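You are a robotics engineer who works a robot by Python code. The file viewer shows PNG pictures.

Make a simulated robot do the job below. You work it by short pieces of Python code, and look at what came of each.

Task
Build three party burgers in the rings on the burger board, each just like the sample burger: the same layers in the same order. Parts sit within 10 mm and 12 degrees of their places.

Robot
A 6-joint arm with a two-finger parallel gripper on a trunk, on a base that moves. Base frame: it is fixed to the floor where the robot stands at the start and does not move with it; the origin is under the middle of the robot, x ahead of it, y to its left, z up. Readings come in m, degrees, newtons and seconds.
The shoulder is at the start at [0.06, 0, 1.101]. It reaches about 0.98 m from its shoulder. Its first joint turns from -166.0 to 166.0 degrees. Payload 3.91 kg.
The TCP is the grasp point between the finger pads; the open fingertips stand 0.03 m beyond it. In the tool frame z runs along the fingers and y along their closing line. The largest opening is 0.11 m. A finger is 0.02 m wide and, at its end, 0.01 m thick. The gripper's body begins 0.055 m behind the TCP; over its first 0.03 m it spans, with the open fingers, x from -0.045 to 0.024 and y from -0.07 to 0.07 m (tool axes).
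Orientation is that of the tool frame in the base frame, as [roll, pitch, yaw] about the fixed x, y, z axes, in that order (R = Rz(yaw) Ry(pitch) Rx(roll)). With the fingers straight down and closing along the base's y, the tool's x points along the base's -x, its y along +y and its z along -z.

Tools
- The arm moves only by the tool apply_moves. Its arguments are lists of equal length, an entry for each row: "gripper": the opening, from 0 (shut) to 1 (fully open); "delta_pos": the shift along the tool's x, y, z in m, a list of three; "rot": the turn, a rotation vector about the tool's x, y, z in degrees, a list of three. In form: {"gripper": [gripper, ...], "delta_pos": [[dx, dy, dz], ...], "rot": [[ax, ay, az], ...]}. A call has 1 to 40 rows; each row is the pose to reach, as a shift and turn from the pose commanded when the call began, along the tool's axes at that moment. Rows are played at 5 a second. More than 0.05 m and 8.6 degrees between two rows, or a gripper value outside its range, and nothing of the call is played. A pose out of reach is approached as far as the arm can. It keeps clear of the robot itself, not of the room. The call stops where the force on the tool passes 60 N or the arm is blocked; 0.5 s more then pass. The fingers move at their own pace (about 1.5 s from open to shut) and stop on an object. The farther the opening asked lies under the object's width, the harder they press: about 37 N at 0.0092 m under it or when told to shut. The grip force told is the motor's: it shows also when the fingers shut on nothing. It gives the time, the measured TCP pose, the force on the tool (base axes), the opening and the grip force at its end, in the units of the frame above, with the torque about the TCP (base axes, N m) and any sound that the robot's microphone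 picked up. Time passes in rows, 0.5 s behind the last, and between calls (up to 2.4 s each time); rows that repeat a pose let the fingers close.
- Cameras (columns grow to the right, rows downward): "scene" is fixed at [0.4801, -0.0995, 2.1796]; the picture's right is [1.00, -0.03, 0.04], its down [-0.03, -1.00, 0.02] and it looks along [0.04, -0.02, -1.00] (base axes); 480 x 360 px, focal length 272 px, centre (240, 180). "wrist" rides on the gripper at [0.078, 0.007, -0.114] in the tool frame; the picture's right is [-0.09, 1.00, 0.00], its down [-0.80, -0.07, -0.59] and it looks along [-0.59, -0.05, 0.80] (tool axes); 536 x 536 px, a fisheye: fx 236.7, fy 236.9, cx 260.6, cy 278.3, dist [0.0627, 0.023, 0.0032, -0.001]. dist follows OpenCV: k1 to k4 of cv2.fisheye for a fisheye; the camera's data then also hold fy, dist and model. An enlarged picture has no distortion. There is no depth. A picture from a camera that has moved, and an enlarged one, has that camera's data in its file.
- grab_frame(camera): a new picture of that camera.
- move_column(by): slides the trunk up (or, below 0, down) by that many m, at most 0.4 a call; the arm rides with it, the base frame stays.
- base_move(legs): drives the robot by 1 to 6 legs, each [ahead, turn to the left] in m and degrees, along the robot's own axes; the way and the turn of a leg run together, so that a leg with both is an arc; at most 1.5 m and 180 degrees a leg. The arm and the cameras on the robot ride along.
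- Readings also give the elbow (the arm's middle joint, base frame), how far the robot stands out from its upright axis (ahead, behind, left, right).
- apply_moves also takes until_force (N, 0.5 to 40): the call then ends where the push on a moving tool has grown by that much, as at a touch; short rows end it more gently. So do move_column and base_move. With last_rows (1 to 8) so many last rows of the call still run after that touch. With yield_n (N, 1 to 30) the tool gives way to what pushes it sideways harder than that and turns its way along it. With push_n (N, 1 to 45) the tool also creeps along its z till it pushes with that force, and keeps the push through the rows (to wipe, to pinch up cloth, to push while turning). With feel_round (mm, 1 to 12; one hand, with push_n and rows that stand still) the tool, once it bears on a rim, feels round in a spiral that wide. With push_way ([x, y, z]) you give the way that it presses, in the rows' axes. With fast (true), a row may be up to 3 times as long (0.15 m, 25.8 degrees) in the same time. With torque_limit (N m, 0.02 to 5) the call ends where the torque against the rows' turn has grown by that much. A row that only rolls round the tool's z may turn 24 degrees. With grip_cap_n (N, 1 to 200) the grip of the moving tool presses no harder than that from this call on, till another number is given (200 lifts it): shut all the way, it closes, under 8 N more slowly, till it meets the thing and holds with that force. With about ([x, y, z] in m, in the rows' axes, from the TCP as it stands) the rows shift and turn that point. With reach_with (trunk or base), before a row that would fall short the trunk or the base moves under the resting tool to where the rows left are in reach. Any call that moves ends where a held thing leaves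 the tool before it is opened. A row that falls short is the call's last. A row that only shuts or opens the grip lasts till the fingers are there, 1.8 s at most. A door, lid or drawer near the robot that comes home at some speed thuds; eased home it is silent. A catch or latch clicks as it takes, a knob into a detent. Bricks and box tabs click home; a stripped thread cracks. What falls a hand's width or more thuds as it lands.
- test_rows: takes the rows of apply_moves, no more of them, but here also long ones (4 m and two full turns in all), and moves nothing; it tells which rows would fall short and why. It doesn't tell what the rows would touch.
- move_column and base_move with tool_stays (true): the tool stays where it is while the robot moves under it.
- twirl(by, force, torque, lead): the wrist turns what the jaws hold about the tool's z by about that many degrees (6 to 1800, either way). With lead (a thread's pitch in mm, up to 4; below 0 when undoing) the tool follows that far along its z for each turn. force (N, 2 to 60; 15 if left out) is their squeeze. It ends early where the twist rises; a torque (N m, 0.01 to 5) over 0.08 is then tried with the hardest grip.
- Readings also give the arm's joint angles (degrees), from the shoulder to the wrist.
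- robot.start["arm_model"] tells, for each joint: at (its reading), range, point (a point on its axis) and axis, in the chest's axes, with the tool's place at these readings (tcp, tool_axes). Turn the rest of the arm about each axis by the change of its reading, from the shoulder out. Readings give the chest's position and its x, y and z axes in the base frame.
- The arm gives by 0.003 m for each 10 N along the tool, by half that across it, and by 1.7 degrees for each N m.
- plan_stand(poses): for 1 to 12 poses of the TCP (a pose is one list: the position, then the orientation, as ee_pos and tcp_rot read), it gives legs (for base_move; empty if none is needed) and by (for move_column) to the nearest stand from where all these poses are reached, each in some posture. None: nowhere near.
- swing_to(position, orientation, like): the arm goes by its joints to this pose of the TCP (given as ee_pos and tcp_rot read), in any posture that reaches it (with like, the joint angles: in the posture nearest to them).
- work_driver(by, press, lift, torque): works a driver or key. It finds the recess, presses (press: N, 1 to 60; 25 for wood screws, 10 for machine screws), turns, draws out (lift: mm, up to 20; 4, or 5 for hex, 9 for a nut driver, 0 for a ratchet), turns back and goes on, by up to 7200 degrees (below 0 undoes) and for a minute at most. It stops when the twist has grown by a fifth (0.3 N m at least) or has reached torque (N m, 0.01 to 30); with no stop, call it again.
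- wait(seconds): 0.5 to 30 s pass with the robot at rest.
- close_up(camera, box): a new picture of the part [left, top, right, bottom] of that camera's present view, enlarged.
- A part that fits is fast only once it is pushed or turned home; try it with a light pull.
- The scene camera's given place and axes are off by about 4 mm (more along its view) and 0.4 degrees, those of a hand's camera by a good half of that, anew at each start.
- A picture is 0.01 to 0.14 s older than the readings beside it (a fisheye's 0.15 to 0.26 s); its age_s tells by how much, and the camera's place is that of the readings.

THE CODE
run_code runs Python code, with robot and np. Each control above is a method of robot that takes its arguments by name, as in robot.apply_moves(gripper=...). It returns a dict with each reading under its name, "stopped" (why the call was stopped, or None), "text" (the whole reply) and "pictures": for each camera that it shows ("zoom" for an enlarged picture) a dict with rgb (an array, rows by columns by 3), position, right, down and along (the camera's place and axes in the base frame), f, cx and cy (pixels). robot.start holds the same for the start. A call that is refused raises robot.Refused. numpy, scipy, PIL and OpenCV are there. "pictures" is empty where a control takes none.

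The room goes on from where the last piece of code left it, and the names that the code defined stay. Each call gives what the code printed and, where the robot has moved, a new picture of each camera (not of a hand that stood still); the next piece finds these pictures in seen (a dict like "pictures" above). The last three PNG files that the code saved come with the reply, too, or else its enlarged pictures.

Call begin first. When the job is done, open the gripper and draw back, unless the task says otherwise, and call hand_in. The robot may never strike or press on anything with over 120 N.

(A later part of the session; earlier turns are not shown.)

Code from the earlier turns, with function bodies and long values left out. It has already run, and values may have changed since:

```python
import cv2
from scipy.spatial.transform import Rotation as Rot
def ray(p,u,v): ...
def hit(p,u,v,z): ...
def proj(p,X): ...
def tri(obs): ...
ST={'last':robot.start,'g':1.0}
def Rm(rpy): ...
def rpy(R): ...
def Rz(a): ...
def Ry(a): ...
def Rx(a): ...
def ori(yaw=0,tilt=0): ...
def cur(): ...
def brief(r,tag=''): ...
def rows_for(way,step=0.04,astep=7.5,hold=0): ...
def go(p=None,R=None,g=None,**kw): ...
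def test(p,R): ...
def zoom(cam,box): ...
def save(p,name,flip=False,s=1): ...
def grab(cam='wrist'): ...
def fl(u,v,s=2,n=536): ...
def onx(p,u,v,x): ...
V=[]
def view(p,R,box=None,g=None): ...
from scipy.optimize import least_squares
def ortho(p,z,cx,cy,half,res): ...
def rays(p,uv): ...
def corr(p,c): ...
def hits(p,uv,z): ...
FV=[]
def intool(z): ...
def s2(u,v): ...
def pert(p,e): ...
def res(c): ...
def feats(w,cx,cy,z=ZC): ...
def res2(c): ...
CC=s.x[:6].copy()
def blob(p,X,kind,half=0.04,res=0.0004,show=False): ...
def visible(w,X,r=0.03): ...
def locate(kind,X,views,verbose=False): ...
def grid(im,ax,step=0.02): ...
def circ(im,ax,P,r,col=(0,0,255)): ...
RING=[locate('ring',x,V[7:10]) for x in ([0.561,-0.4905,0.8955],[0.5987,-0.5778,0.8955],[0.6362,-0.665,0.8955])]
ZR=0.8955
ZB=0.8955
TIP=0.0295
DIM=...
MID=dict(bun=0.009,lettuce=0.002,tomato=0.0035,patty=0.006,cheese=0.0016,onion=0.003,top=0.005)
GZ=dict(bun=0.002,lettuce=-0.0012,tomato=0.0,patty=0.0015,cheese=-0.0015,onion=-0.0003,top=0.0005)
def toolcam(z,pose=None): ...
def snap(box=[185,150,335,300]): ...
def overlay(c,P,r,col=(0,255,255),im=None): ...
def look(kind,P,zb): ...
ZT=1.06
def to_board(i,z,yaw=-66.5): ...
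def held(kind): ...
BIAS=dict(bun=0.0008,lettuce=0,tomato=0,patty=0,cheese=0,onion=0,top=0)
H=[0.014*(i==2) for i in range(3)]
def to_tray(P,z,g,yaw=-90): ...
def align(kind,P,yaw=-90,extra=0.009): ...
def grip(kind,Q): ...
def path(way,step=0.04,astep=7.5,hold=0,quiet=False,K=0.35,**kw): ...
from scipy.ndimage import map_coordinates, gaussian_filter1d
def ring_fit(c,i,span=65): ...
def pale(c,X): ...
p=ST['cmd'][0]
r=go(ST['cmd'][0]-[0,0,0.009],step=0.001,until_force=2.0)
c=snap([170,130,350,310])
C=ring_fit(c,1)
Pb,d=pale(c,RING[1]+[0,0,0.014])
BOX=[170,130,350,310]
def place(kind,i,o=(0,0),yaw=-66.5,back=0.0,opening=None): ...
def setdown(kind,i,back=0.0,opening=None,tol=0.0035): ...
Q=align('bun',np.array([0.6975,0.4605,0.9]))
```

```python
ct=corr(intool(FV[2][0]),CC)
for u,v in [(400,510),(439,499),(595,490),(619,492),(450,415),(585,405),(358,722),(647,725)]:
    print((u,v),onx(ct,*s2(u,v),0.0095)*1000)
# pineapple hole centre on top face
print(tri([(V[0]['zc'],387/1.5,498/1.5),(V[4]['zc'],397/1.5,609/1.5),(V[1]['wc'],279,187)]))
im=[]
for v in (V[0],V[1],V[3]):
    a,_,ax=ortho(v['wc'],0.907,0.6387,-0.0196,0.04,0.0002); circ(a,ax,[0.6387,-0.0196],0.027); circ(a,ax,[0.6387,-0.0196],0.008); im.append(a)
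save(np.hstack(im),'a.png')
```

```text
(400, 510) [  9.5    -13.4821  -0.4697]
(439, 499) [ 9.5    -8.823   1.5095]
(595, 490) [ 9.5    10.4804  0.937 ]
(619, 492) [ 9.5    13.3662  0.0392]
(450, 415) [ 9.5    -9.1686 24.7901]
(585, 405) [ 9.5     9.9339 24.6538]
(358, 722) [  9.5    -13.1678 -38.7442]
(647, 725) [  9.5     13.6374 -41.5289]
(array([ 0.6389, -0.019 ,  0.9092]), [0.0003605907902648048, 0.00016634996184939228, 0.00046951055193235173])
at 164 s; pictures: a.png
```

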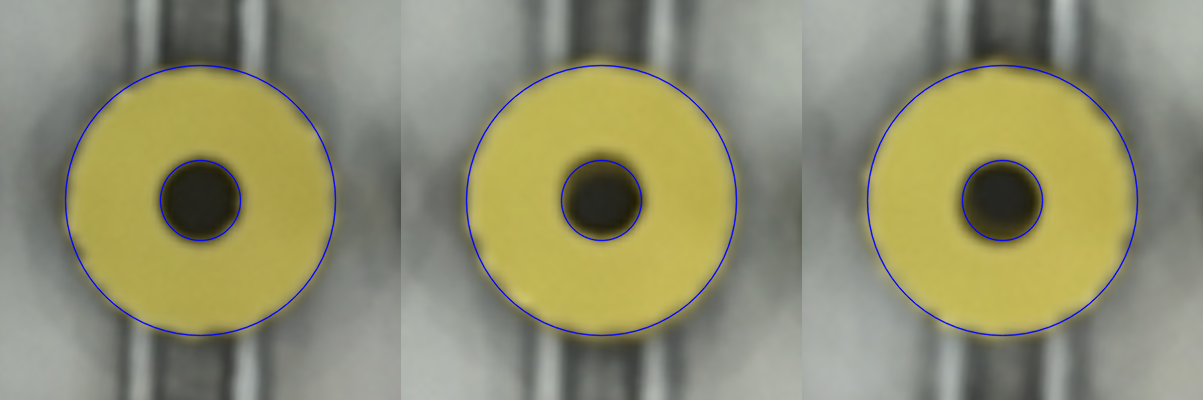

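```python
Q=align('lettuce',np.array([0.714,0.0588,0.9]),extra=0.008)
save(overlay(ST['c1'],Q,0.0285),'a.png')
o=grip('lettuce',Q); save(ST['im_held'],'b.png')
```

```text
seen lettuce [0.7136 0.059  0.8975] d 57.7 solid 0.977 rel mm [-0.5  0.6] 
  seen lettuce [0.7133 0.0572 0.8975] d 57.8 solid 0.975 rel mm [-0.3 -2.1] 
t 172.2 pos [0.7128, 0.059, 0.9258] err mm [-0.5  1.8  2. ] rot [179.9, 0.0, 90.0] F [-0.26, 0.23, 0.32] w 0.065 gf 0.1 stop None
t 174.6 pos [0.7133, 0.059, 0.9253] err mm [0.2 1.1 0.8] rot [179.9, 0.0, 90.0] F [-0.03, -0.02, -0.14] w 0.0535 gf 5.9 stop None
  held offset (tool) mm [ 0.5 -0.2] d 57.3 
t 175.9 pos [0.7141, 0.0565, 0.9558] err mm [ 1.  -1.4  1.3] rot [179.9, 0.0, 90.0] F [0.6, -0.4, 0.4] w 0.0535 gf 6.4 stop None
at 176 s; pictures: scene, wrist, a.png, b.png
```

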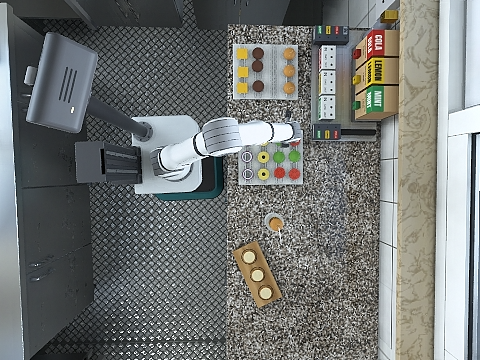

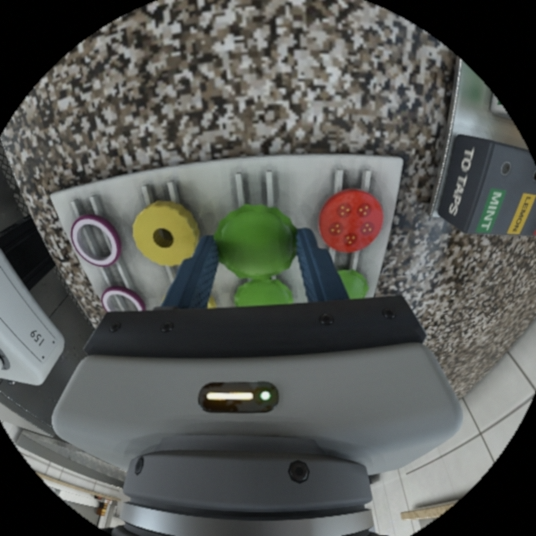

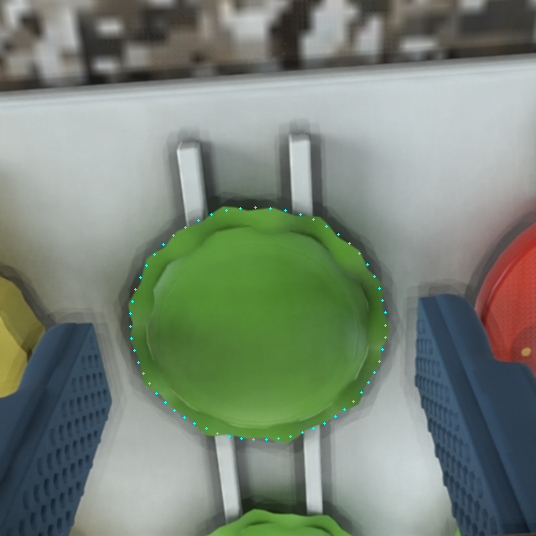

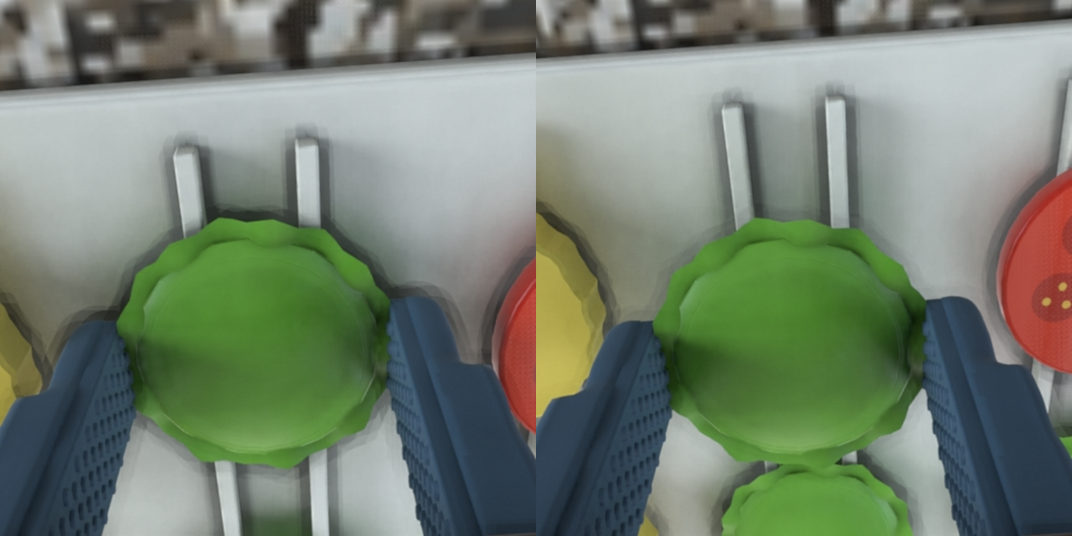

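```python
DIM['lettuce']=(0.055,0.0043)
im=place('lettuce',2,o,back=0.0005); save(np.hstack([ST['c2']['rgb'],im]),'a.png')
```

```text
t 181.0 pos [0.6343, -0.6693, 1.0396] err mm [-2.  -4.5 -0.4] rot [-180.0, -0.1, 113.3] F [0.4, -0.2, 0.2] w 0.0535 gf 5.9 stop None
t 182.5 pos [0.6349, -0.6668, 0.9545] err mm [-1.4 -2.  -1.3] rot [-180.0, -0.1, 113.3] F [0.2, 0.03, -0.46] w 0.0535 gf 5.1 stop None
  ring seen off mm [-0.  -1.3] n 33 res 0.04
  touch True at mm 1.4 [-1.3, 0.5, 0.8]
  ring seen off mm [ 0.9 -1.5] n 33 res 0.06
  placed off mm [-0.6  0.2] d 57.2
at 190 s; pictures: scene, wrist, a.png
```

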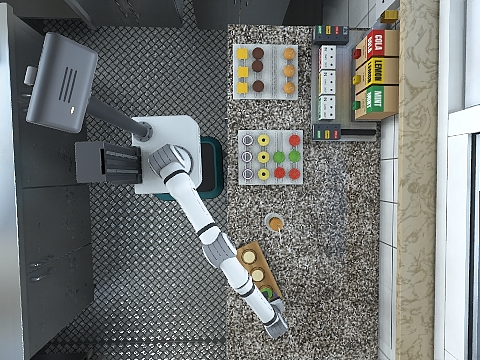

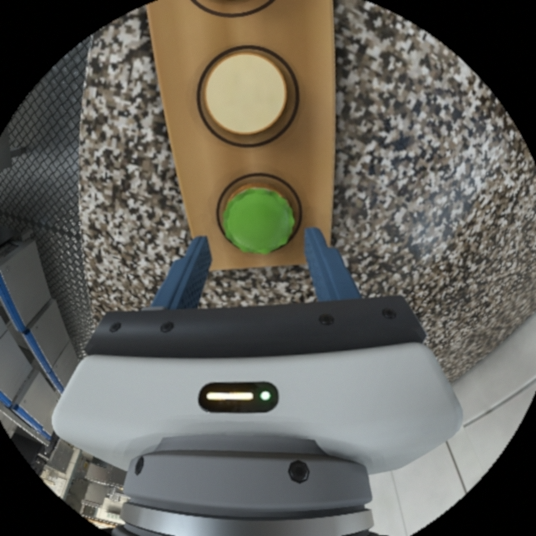

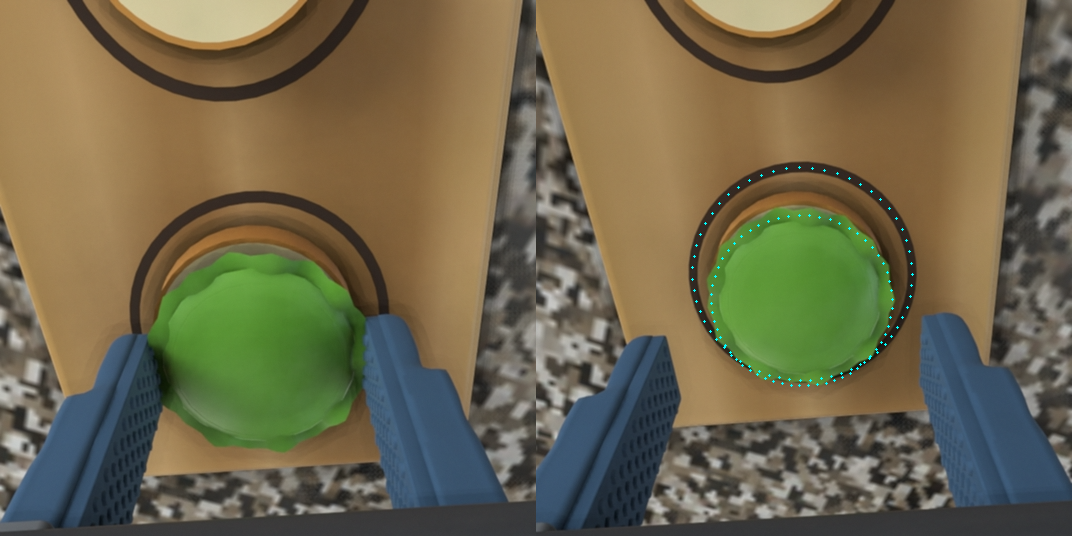

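```python
def cycle(kind,P,i,extra=0.009,back=0.0005,yaw=-66.5,pyaw=-90,opening=None):
    Q=align(kind,np.array([P[0],P[1],0.9]),yaw=pyaw,extra=extra)
    o=grip(kind,Q)
    if kind in('top','bun'): o=(0,0)
    im=place(kind,i,o,back=back,yaw=yaw,opening=opening)
    return np.hstack([ST['im_held'],im])
save(cycle('lettuce',(0.787,-0.0179),1),'a.png')
save(cycle('lettuce',(0.7125,-0.0211),0),'b.png'); print(H)
```

```text
seen lettuce [ 0.7893 -0.0182  0.8975] d 57.1 solid 0.979 rel mm [ 3.3 -0.7] 
  seen lettuce [ 0.7876 -0.018   0.8975] d 57.3 solid 0.98 rel mm [-1.8  0.2] 
t 198.2 pos [0.7868, -0.018, 0.9248] err mm [-0.8 -0.   1. ] rot [179.9, 0.1, 90.1] F [0.12, -0.36, -0.18] w 0.0645 gf 0.0 stop None
t 200.4 pos [0.7868, -0.0179, 0.9249] err mm [-0.5  0.1  0.8] rot [179.9, 0.1, 90.1] F [-0.05, -0.15, 0.24] w 0.0533 gf 9.3 stop None
  held offset (tool) mm [ 0.3 -0. ] d 56.6 
t 201.8 pos [0.7857, -0.018, 0.9539] err mm [-1.6 -0.  -0.2] rot [179.9, 0.1, 90.1] F [0.3, -0.8, 0.6] w 0.0533 gf 9.5 stop None
t 206.3 pos [0.5988, -0.5753, 1.0395] err mm [ 0.1  2.5 -0.5] rot [-180.0, -0.2, 113.5] F [0.1, 0.0, -0.6] w 0.0533 gf 9.8 stop None
t 207.8 pos [0.5998, -0.5782, 0.9559] err mm [ 1.1 -0.4  0.1] rot [-180.0, -0.1, 113.5] F [-0.17, -0.34, -0.23] w 0.0533 gf 9.3 stop None
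  ring seen off mm [-1.  -0.1] n 33 res 0.07
  touch True at mm 1.6 [-0.2, 0.8, 1.3]
  ring seen off mm [-0.2 -0.5] n 33 res 0.07
  placed off mm [-1.  -0.6] d 57.0 
  seen lettuce [ 0.7116 -0.021   0.8975] d 57.5 solid 0.978 rel mm [-1.   0.1] 
  seen lettuce [ 0.7129 -0.0218  0.8975] d 57.4 solid 0.976 rel mm [ 1.4 -0.9] 
t 222.5 pos [0.7129, -0.0217, 0.9238] err mm [0.  0.1 0. ] rot [179.9, 0.1, 90.2] F [0.19, 0.12, -0.2] w 0.0648 gf 0.0 stop None
t 224.7 pos [0.7124, -0.0216, 0.9234] err mm [-0.5  0.1 -0.4] rot [179.9, 0.1, 90.2] F [0.06, -0.07, -0.15] w 0.0531 gf 6.2 stop None
  held offset (tool) mm [-0.3 -0.3] d 57.7 
t 225.9 pos [0.713, -0.0208, 0.9537] err mm [ 0.1  0.9 -0.1] rot [179.9, 0.1, 90.2] F [-0.2, -0.8, 0.0] w 0.0531 gf 5.6 stop None
t 229.9 pos [0.5566, -0.4924, 1.0347] err mm [-4.5 -1.5 -5.3] rot [-179.8, -0.2, 113.4] F [-0.3, 0.0, -0.2] w 0.0531 gf 6.5 stop None
t 231.4 pos [0.5582, -0.4911, 0.9522] err mm [-2.9 -0.2 -3.6] rot [-179.8, -0.2, 113.4] F [0.36, -0.46, -0.38] w 0.0531 gf 6.6 stop None
  ring seen off mm [ 0.2 -1.7] n 33 res 0.05
  touch True at mm 2.5 [0.2, 0.0, -0.3]
  ring seen off mm [0.4 0.2] n 33 res 0.07
  placed off mm [-0.2  0. ] d 56.9 
[0.0183, 0.0183, 0.0183]
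at 239 s; pictures: scene, wrist, a.png, b.png
```

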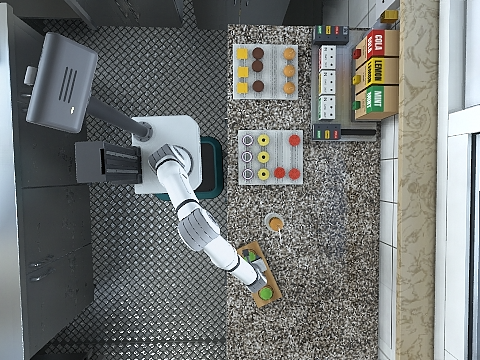

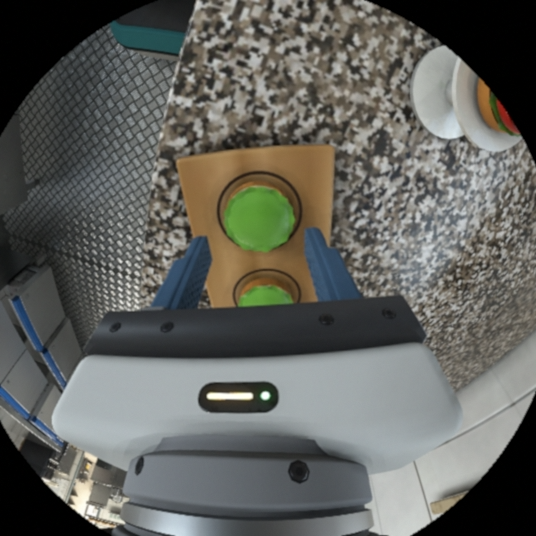

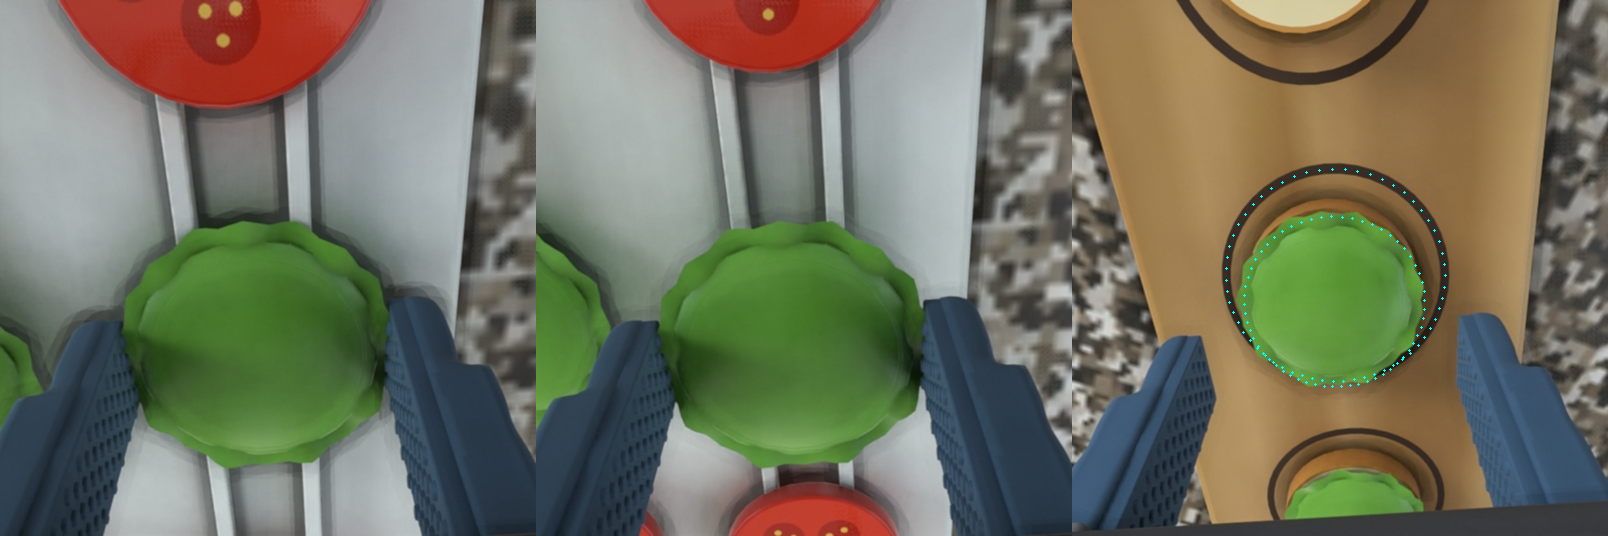

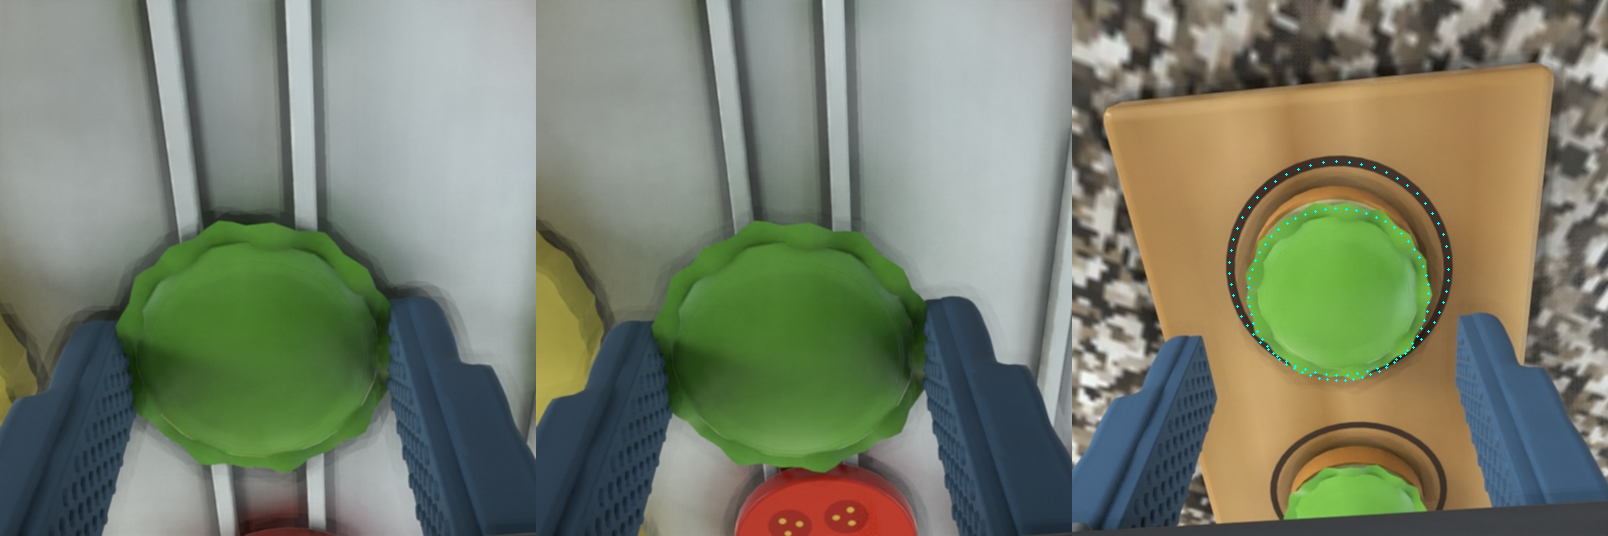

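```python
def to_tray(P,z,g,yaw=-90):
    p=ST['cmd'][0]; way=[]
    if p[1]<-0.3:
        way=[([p[0],p[1],max(p[2],1.05)],None,ST['g']),([0.535,-0.42,ZT],None,g),([0.54,-0.22,ZT],None,g)]
        if P[1]>0.1: way.append(([0.60,0.05,ZT],ori(-80,0),g))
    way.append(([P[0],P[1],1.02],ori(yaw,0),g))
    r=path(way,step=0.045,hold=1,quiet=True)
    go([P[0],P[1],z+0.01],step=0.02,hold=3,quiet=True,K=0.7)
    return go([P[0],P[1],z],ori(yaw,0),step=0.02,hold=2,quiet=True)
def to_board(i,z,yaw=-66.5):
    p=ST['cmd'][0]; g=ST['g']; Q=RING[i]
    way=[([p[0],p[1],max(p[2],1.01)],None,g)]
    if p[1]>0.1: way.append(([0.60,0.05,ZT],ori(-80,0),g))
    way+=[([0.54,-0.22,ZT],ori(yaw,0),g),([0.535,-0.42,ZT],None,g),([Q[0],Q[1],max(1.05,z)],None,g)]
    r=path(way,step=0.042,hold=1,quiet=True)
    return go([Q[0],Q[1],z],step=0.025,hold=3,K=0.7)
save(cycle('tomato',(0.7883,0.0572),2),'a.png')
```

```text
seen tomato [0.788  0.0562 0.899 ] d 54.2 solid 0.994 rel mm [ 0.1 -0.9] 
  seen tomato [0.7877 0.0556 0.899 ] d 54.7 solid 0.993 rel mm [-0. -1.] 
t 247.5 pos [0.7878, 0.0573, 0.9248] err mm [ 0.1  1.7 -0.2] rot [-179.9, -0.1, 90.1] F [0.62, -0.31, -0.63] w 0.0626 gf 0.0 stop None
t 249.9 pos [0.7879, 0.0575, 0.9249] err mm [ 0.2  1.3 -0. ] rot [-179.9, -0.1, 90.1] F [0.27, 0.05, 0.31] w 0.0519 gf 8.4 stop None
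  held offset (tool) mm [-0.8 -0.2] d 54.8 
t 251.1 pos [0.7876, 0.0567, 0.9541] err mm [-0.1  0.5 -0.8] rot [-179.9, -0.1, 90.1] F [-0.1, 0.2, -1.0] w 0.0519 gf 8.7 stop None
t 258.0 pos [0.6333, -0.6655, 0.9609] err mm [-3.  -0.7 -0.4] rot [-179.9, 0.1, 113.5] F [-0.07, 0.06, -0.3] w 0.0519 gf 8.7 stop None
  ring seen off mm [-0.3 -0.9] n 33 res 0.03
  touch True at mm 0.0 [0.3, 1.5, 0.6]
  ring seen off mm [ 1.2 -2.9] n 33 res 0.05
  placed off mm [-0.4  3.5] d 54.5
at 265 s; pictures: scene, wrist, a.png
```

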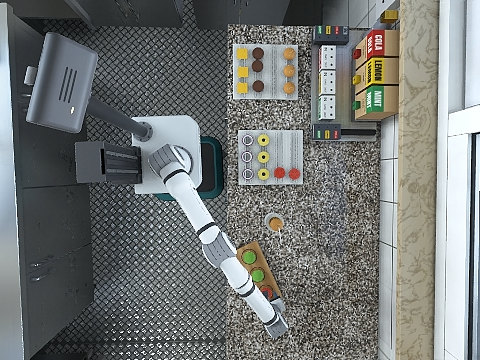

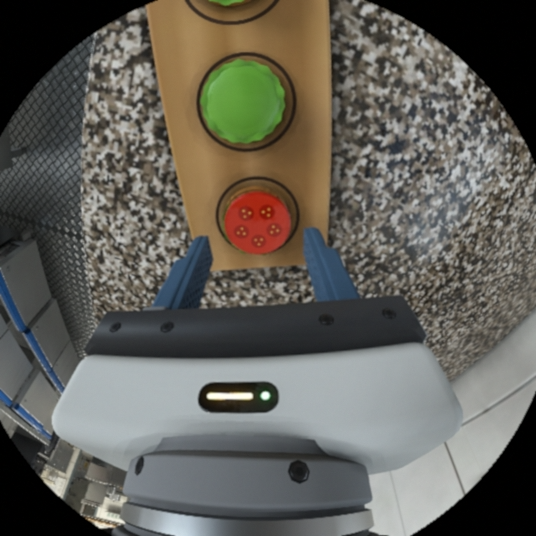

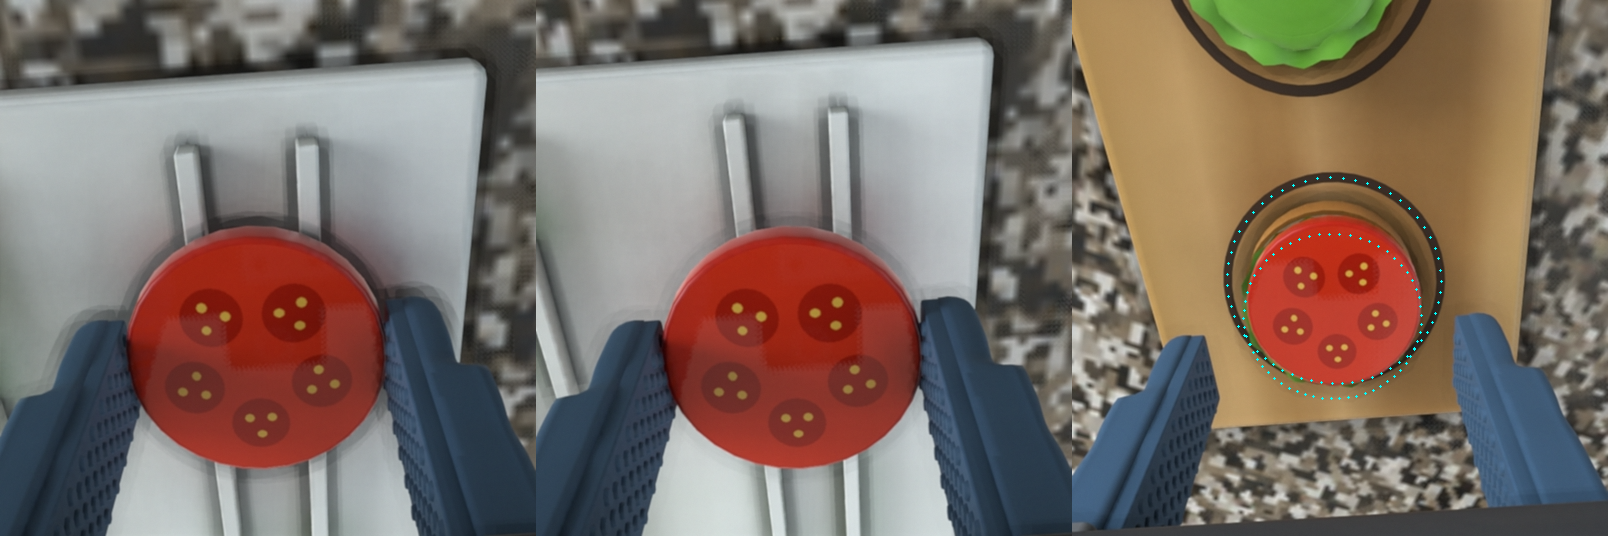

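```python
DIM['tomato']=(0.053,0.007)
save(cycle('tomato',(0.7865,-0.102),1),'a.png')
save(cycle('tomato',(0.7139,-0.0951),0),'b.png'); print(H)
def side(z=1.0,tilt=45,back=0.07,i=1,yaw=23.5):
    u=np.array([np.cos(np.radians(yaw)),np.sin(np.radians(yaw)),0]); Q=RING[i]-u*back; p=ST['cmd'][0]
    path([([p[0],p[1],max(p[2],z+0.04)],None,ST['g']),([Q[0],Q[1],z+0.04],ori(yaw,tilt),1.0)],hold=1,quiet=True)
    go([Q[0],Q[1],z],step=0.02,hold=3,K=0.7)
    return toolcam(grab())
test([0.53,-0.606,1.04],ori(23.5,45))
```

```text
seen tomato [ 0.7839 -0.1031  0.899 ] d 53.9 solid 0.993 rel mm [-2.6 -1.5] 
  seen tomato [ 0.7834 -0.1027  0.899 ] d 54.2 solid 0.993 rel mm [-1.   0.7] 
t 274.3 pos [0.7837, -0.1025, 0.9252] err mm [0.3 0.2 0.2] rot [-179.8, 0.1, 90.1] F [0.07, -0.12, -0.11] w 0.0629 gf 0.0 stop None
t 276.3 pos [0.7839, -0.1024, 0.9257] err mm [0.4 0.2 0.6] rot [179.9, 0.1, 90.2] F [0.09, 0.07, 0.31] w 0.0518 gf 7.7 stop None
  held offset (tool) mm [-1.  -0.3] d 54.6 
t 277.7 pos [0.7834, -0.102, 0.9548] err mm [-0.1  0.6 -0.3] rot [179.9, 0.1, 90.2] F [0.0, 1.4, -0.4] w 0.0518 gf 7.9 stop None
t 283.7 pos [0.5955, -0.5775, 0.9598] err mm [-3.2  0.3 -1.5] rot [179.8, 0.0, 113.3] F [0.19, -0.14, -0.3] w 0.0518 gf 7.4 stop None
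  ring seen off mm [-0.3 -1.2] n 33 res 0.06
  touch True at mm 0.2 [0.1, 0.1, 1.2]
  ring seen off mm [ 0.1 -0.5] n 33 res 0.04
  placed off mm [ 1.2 -0.4] d 54.6 
  seen tomato [ 0.7131 -0.0967  0.899 ] d 54.5 solid 0.994 rel mm [-0.8 -1.6] 
  seen tomato [ 0.7131 -0.0973  0.899 ] d 54.7 solid 0.993 rel mm [-0.  -0.6] 
t 299.6 pos [0.7163, -0.0973, 0.9256] err mm [3.2 0.  0.6] rot [179.8, -0.1, 89.9] F [0.21, 0.3, 0.02] w 0.063 gf 0.1 stop None
t 301.8 pos [0.716, -0.0973, 0.926] err mm [1.8 0.  0.8] rot [179.8, -0.1, 89.9] F [0.15, 0.2, 0.55] w 0.0518 gf 6.7 stop None
  held offset (tool) mm [ 1.  -0.3] d 54.5 
t 303.0 pos [0.7143, -0.098, 0.9565] err mm [ 0.1 -0.7  1.3] rot [179.8, -0.1, 89.9] F [-0.4, 0.5, 0.1] w 0.0518 gf 6.4 stop None
t 308.0 pos [0.5613, -0.4909, 0.9598] err mm [ 0.2 -0.  -1.5] rot [-179.9, -0.1, 113.5] F [0.5, 0.04, -0.81] w 0.0518 gf 7.0 stop None
  ring seen off mm [ 0.6 -0.7] n 33 res 0.04
  touch True at mm 1.2 [-0.2, 0.6, 0.2]
  ring seen off mm [-0.5 -0.2] n 33 res 0.06
  placed off mm [-1.4 -2.5] d 54.8 
[0.0253, 0.0253, 0.0253]
every row is in reach
at 316 s; pictures: scene, wrist, a.png, b.png
```

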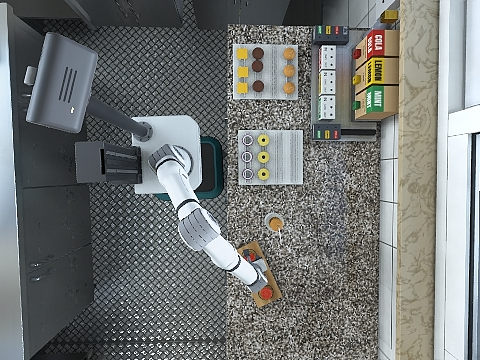

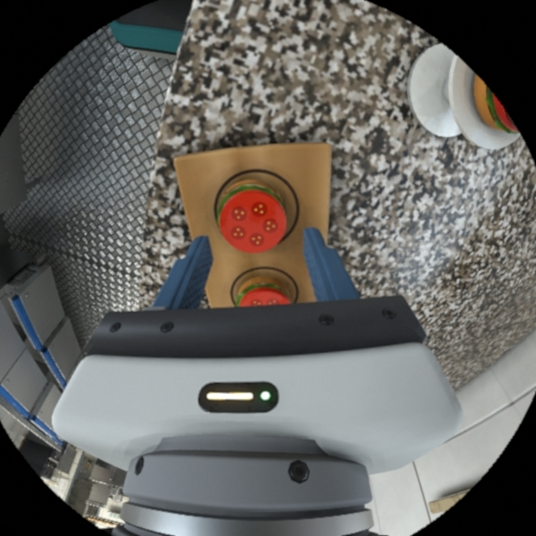

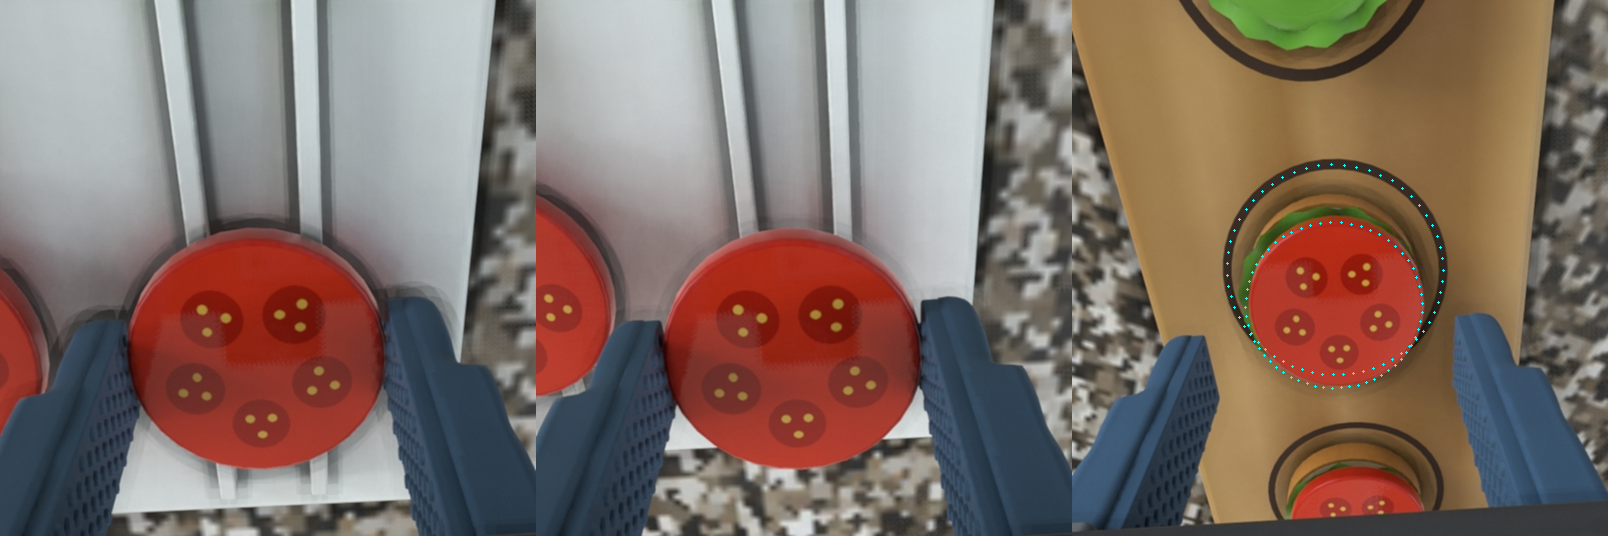

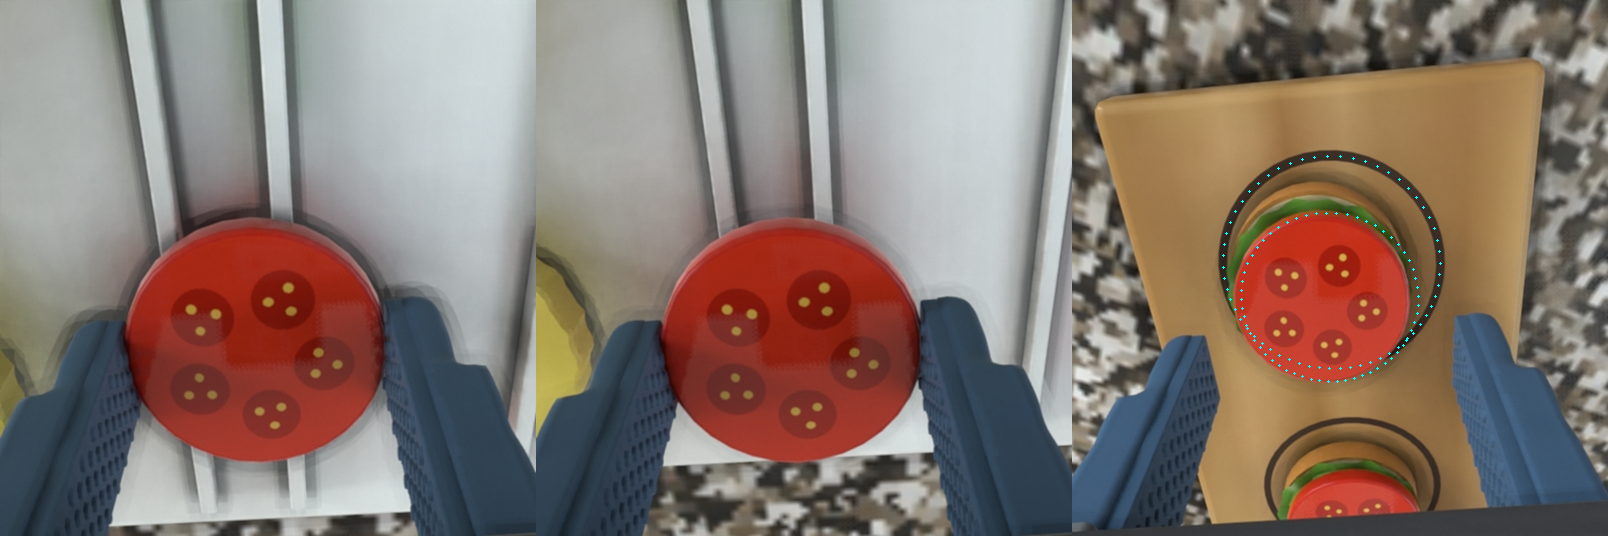

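```python
def topview(i,z=1.02,yaw=-66.5):
    R=ori(yaw,0); Q=RING[i]-R@np.array([0.076,0.009,0]); p=ST['cmd'][0]
    go([Q[0],Q[1],z],R,step=0.025,hold=3,quiet=True,K=0.5)
    c=toolcam(grab()); u=proj(c,RING[i])[0]
    c=toolcam(zoom('wrist',[u[0]-62,u[1]-62,u[0]+62,u[1]+62])); return c
def ring_full(c,i):
    C=RING[i].copy(); im,uv,(xs,ys)=ortho(c,ZB,C[0],C[1],0.048,0.0002); return im,(xs,ys)
go(ST['cmd'][0]*[1,1,0]+[0,0,1.03],step=0.02)
ims=[]
for i in (0,1):
    c=topview(i,1.03); im,ax=ring_full(c,i); ims.append(im)
    C=ring_fit(c,i,span=178); b=blob(c,C+[0,0,H[i]-0.002],'tomato',res=0.00025); print(i,(b['P']-C)*1000)
c=topview(2,1.03,yaw=-130); im,ax=ring_full(c,2); ims.append(im)
C=ring_fit(c,2,span=178); b=blob(c,C+[0,0,H[2]-0.002],'tomato',res=0.00025); print(2,(b['P']-C)*1000)
save(np.hstack(ims),'a.png')
```

```text
t 317.1 pos [0.5645, -0.4951, 1.0291] err mm [ 1.9 -2.1 -0.9] rot [-179.8, -0.1, 113.5] F [-0.2, 0.0, -0.5] w 0.0626 gf 0.0 stop None
  ring seen off mm [ 1.7 -0.6] n 84 res 0.1
0 [-1.7279 -1.9059 23.3   ]
  ring seen off mm [ 0.5 -0.4] n 90 res 0.35
1 [ 0.7678 -0.3348 23.3   ]
  ring seen off mm [-1.9 -1.4] n 90 res 0.18
2 [-0.7998  3.6785 23.3   ]
at 322 s; pictures: scene, wrist, a.png
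```

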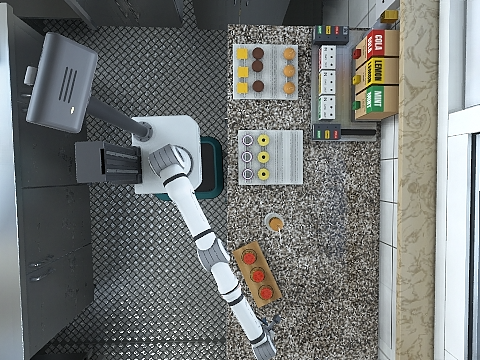

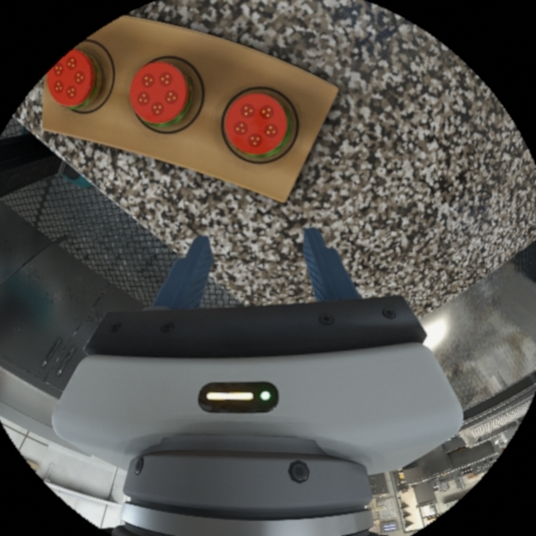

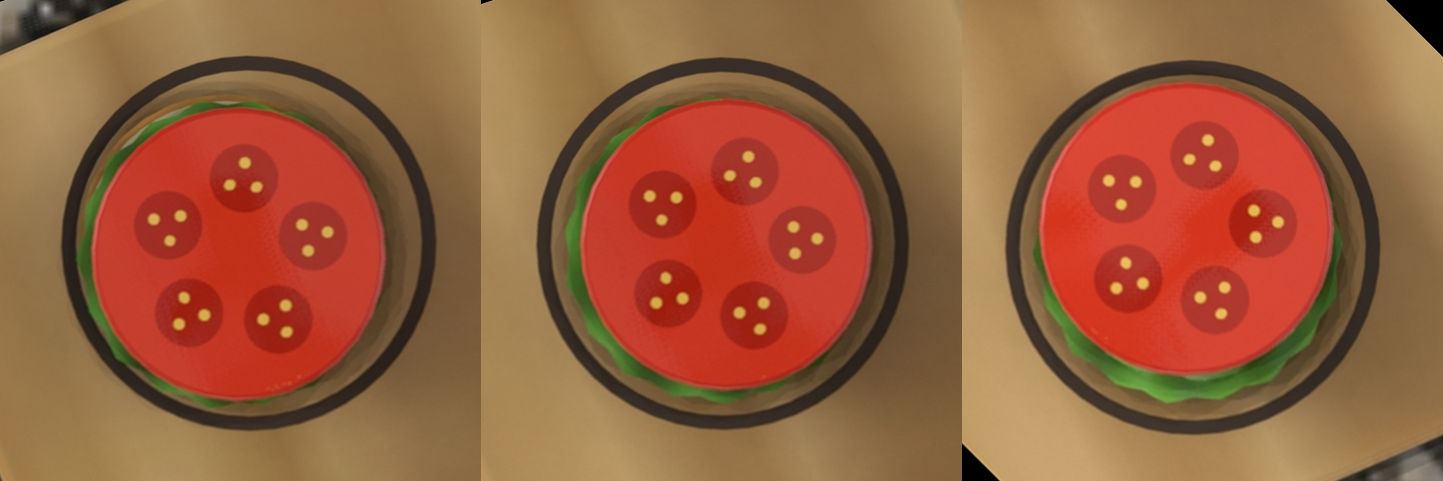

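```python
def place(kind,i,o=(0,0),yaw=-66.5,back=0.0,opening=None):
    d,h=DIM[kind]; z=ZB+H[i]+GZ[kind]+TIP
    r=to_board(i,z+0.018,yaw)
    assert abs(r['gripper_width']-ST['w'])<0.002,'lost on the way'
    off=ST['cmd'][1]@np.array([o[0],0,0]); Q=RING[i]-off
    go([Q[0],Q[1],z+0.007],ori(yaw,0),step=0.006,hold=3,quiet=True)
    def err():
        ST['c2']=snap(BOX); C=ring_fit(ST['c2'],i)
        if C is None or np.linalg.norm(C-RING[i])>0.008: raise RuntimeError('ring')
        Q=C-off; return Q,np.linalg.norm((Q-ST['cmd'][0])[:2])
    Q,e=err()
    go([Q[0],Q[1],z+0.005],step=0.002,hold=2,quiet=True,K=0)
    for k in range(4):
        r=go([ST['cmd'][0][0],ST['cmd'][0][1],z-0.004],step=0.001,until_force=2.0,quiet=True)
        dz=ST['cmd'][0][2]-z
        print('  touch',bool(r['stopped']),'at mm',round(dz*1000,1),r['force'])
        if r['stopped'] and dz>0.004: raise RuntimeError('early touch')
        Q,e=err(); print('  error at touch mm',round(e*1000,1))
        if e<0.0022 or k==3: break
        go(ST['cmd'][0]+[0,0,0.004],step=0.002,hold=1,quiet=True,K=0)
        go([Q[0],Q[1],ST['cmd'][0][2]],step=0.002,hold=2,quiet=True,K=0)
    return release(kind,i,back,opening)
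def release(kind,i,back=0.0,opening=None):
    d,h=DIM[kind]
    if back: go(ST['cmd'][0]+[0,0,back],hold=1,quiet=True,K=0)
    go(g=(opening or ST['w']+0.013)/0.11,hold=3,quiet=True)
    go(ST['cmd'][0]+[0,0,0.035],step=0.008,hold=3,quiet=True)
    H[i]+=h
    c=snap(BOX); ST['c3']=c; C=ring_fit(c,i)
    if C is None: C=RING[i]
    if kind!='top':
        b=blob(c,C+[0,0,H[i]-h+MID[kind]],kind,res=0.00025)
        if b: print('  placed off mm',np.round((b['P']-C)[:2]*1000,1),'d',round(b['d']*1000,1),np.round(b['rect'],4) if kind=='cheese' else '')
    return overlay(c,C+[0,0,H[i]-(0.02 if kind=='top' else h/2)],d/2,im=overlay(c,C,0.036))
go([0.58,-0.58,1.05],ori(-66.5,0),hold=1)
Q=align('patty',np.array([0.6215,0.3129,0.9]),extra=0.008)
save(overlay(ST['c1'],Q,0.0275),'a.png')
o=grip('patty',Q); save(ST['im_held'],'b.png')
```

```text
t 324.6 pos [0.5787, -0.5801, 1.0502] err mm [-1.3 -0.1  0.2] rot [179.7, 0.1, 113.5] F [-0.6, -0.1, -1.0] w 0.0626 gf 0.1 stop None
  seen patty [0.6208 0.3126 0.9015] d 55.6 solid 0.98 rel mm [ 0.1 -0.2] 
  seen patty [0.6212 0.3117 0.9015] d 56.1 solid 0.994 rel mm [ 0.1 -0.8] 
t 334.2 pos [0.6221, 0.3121, 0.9272] err mm [0.9 0.4 0.7] rot [-179.9, 0.2, 89.9] F [0.06, -0.45, -0.32] w 0.0626 gf 0.1 stop None
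t 336.8 pos [0.6213, 0.3123, 0.9271] err mm [-0.2  0.4  0.4] rot [-179.9, 0.2, 89.9] F [0.05, 0.09, 0.09] w 0.0548 gf 9.3 stop None
  held offset (tool) mm [ 0.3 -0.4] d 55.8 
t 338.0 pos [0.6208, 0.3115, 0.9586] err mm [-0.7 -0.4  1.9] rot [-179.9, 0.2, 89.9] F [0.3, -0.8, -0.1] w 0.0548 gf 9.1 stop None
at 338 s; pictures: scene, wrist, a.png, b.png
```

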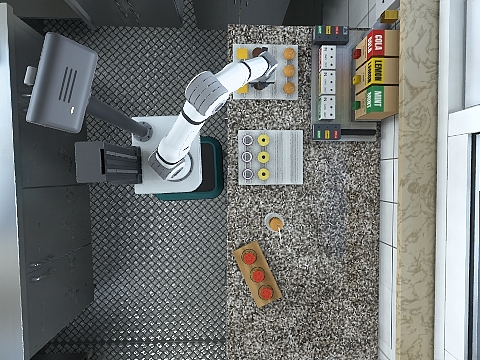

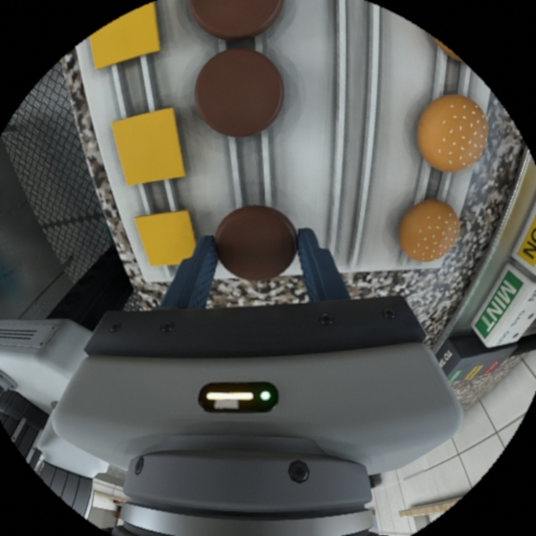

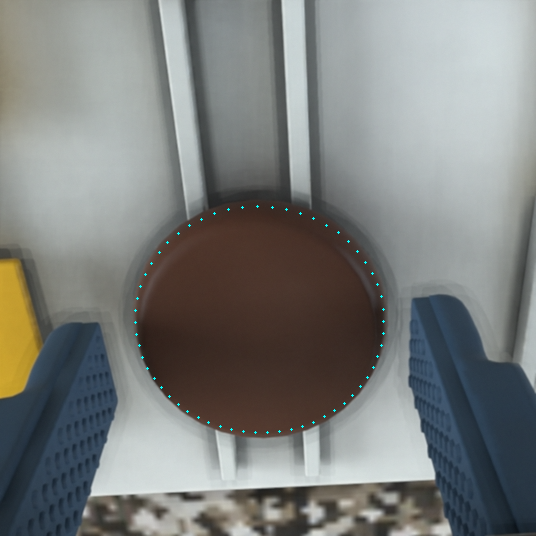

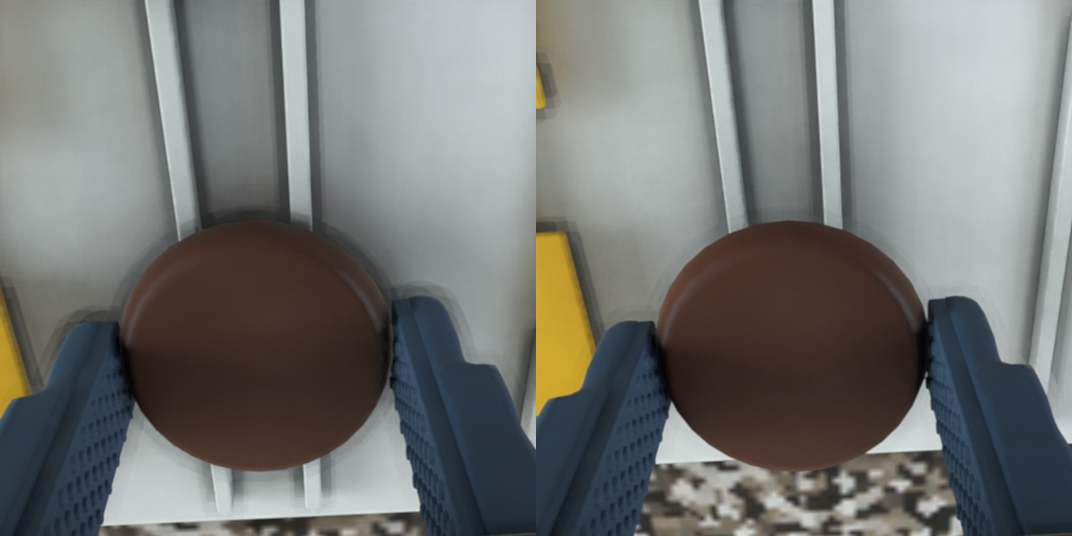

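```python
im=place('patty',2,o,back=0.0003); save(np.hstack([ST['c2']['rgb'],im]),'a.png')
```

```text
t 345.6 pos [0.6394, -0.6645, 0.9692] err mm [ 3.1  0.3 -0.6] rot [179.9, -0.2, 113.5] F [-0.11, 0.45, -0.55] w 0.0548 gf 9.1 stop None
  ring seen off mm [ 0.3 -0.4] n 33 res 0.06
  touch True at mm -0.6 [-0.5, 0.0, 0.6]
  ring seen off mm [ 1.7 -0.9] n 33 res 0.06
  error at touch mm 1.5
  ring seen off mm [ 0.4 -0.6] n 33 res 0.04
  placed off mm [-2.7  7.8] d 65.7
at 353 s; pictures: scene, wrist, a.png
```

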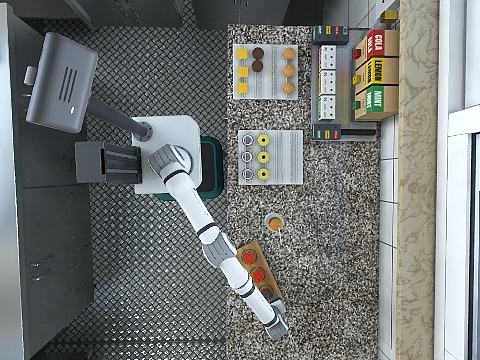

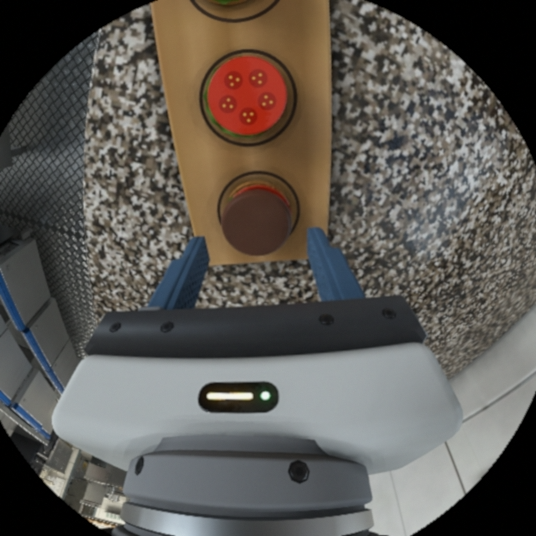

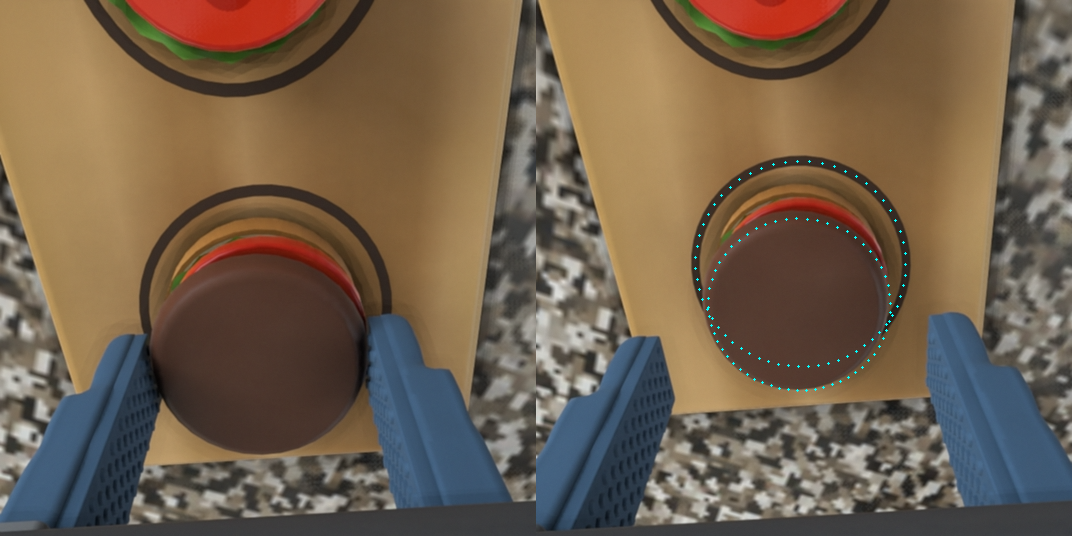

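```python
_blob=blob
def blob(p,X,kind,half=0.04,res=0.0004,show=False):
    if kind!='patty': return _blob(p,X,kind,half,res,show)
    im,uv,(xs,ys)=ortho(p,X[2],X[0],X[1],half,res)
    h=cv2.cvtColor(cv2.GaussianBlur(im,(0,0),1),cv2.COLOR_RGB2HSV).astype(int); H_,S_,Vv=h[...,0],h[...,1],h[...,2]
    m=(((H_<14)|(H_>172))&(S_>55)&(S_<175)&(Vv<150)).astype(np.uint8)
    m=cv2.morphologyEx(m,cv2.MORPH_CLOSE,np.ones((5,5),np.uint8))
    k=int(0.036/res)|1; m=cv2.morphologyEx(m,cv2.MORPH_OPEN,cv2.getStructuringElement(cv2.MORPH_ELLIPSE,(k,k)),borderType=cv2.BORDER_CONSTANT,borderValue=0)
    cs,_=cv2.findContours(m,cv2.RETR_EXTERNAL,cv2.CHAIN_APPROX_NONE)
    if not cs: return None
    c=max(cs,key=cv2.contourArea); mo=cv2.moments(c)
    return dict(P=np.array([xs[0]+mo['m10']/mo['m00']*res,ys[0]-mo['m01']/mo['m00']*res,X[2]]),d=2*np.sqrt(mo['m00']/np.pi)*res,rect=None,im=im,solid=1.0)
b=blob(ST['c3'],RING[2]+[0,0,H[2]-0.006],'patty',res=0.00025); print(b and ((b['P']-RING[2])*1000,b['d']))
Q=align('patty',np.array([0.6233,0.4658,0.9]),extra=0.008)
save(overlay(ST['c1'],Q,0.0275),'a.png')
```

```text
(array([-1.3472,  0.3322, 31.3   ]), np.float64(0.05563206830026183))
  seen patty [0.6227 0.4646 0.9015] d 55.3 solid 1.0 rel mm [-0.3 -0.4] 
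  seen patty [0.6225 0.4646 0.9015] d 55.5 solid 1.0 rel mm [-1.  -0.2]
at 363 s; pictures: scene, wrist, a.png
```

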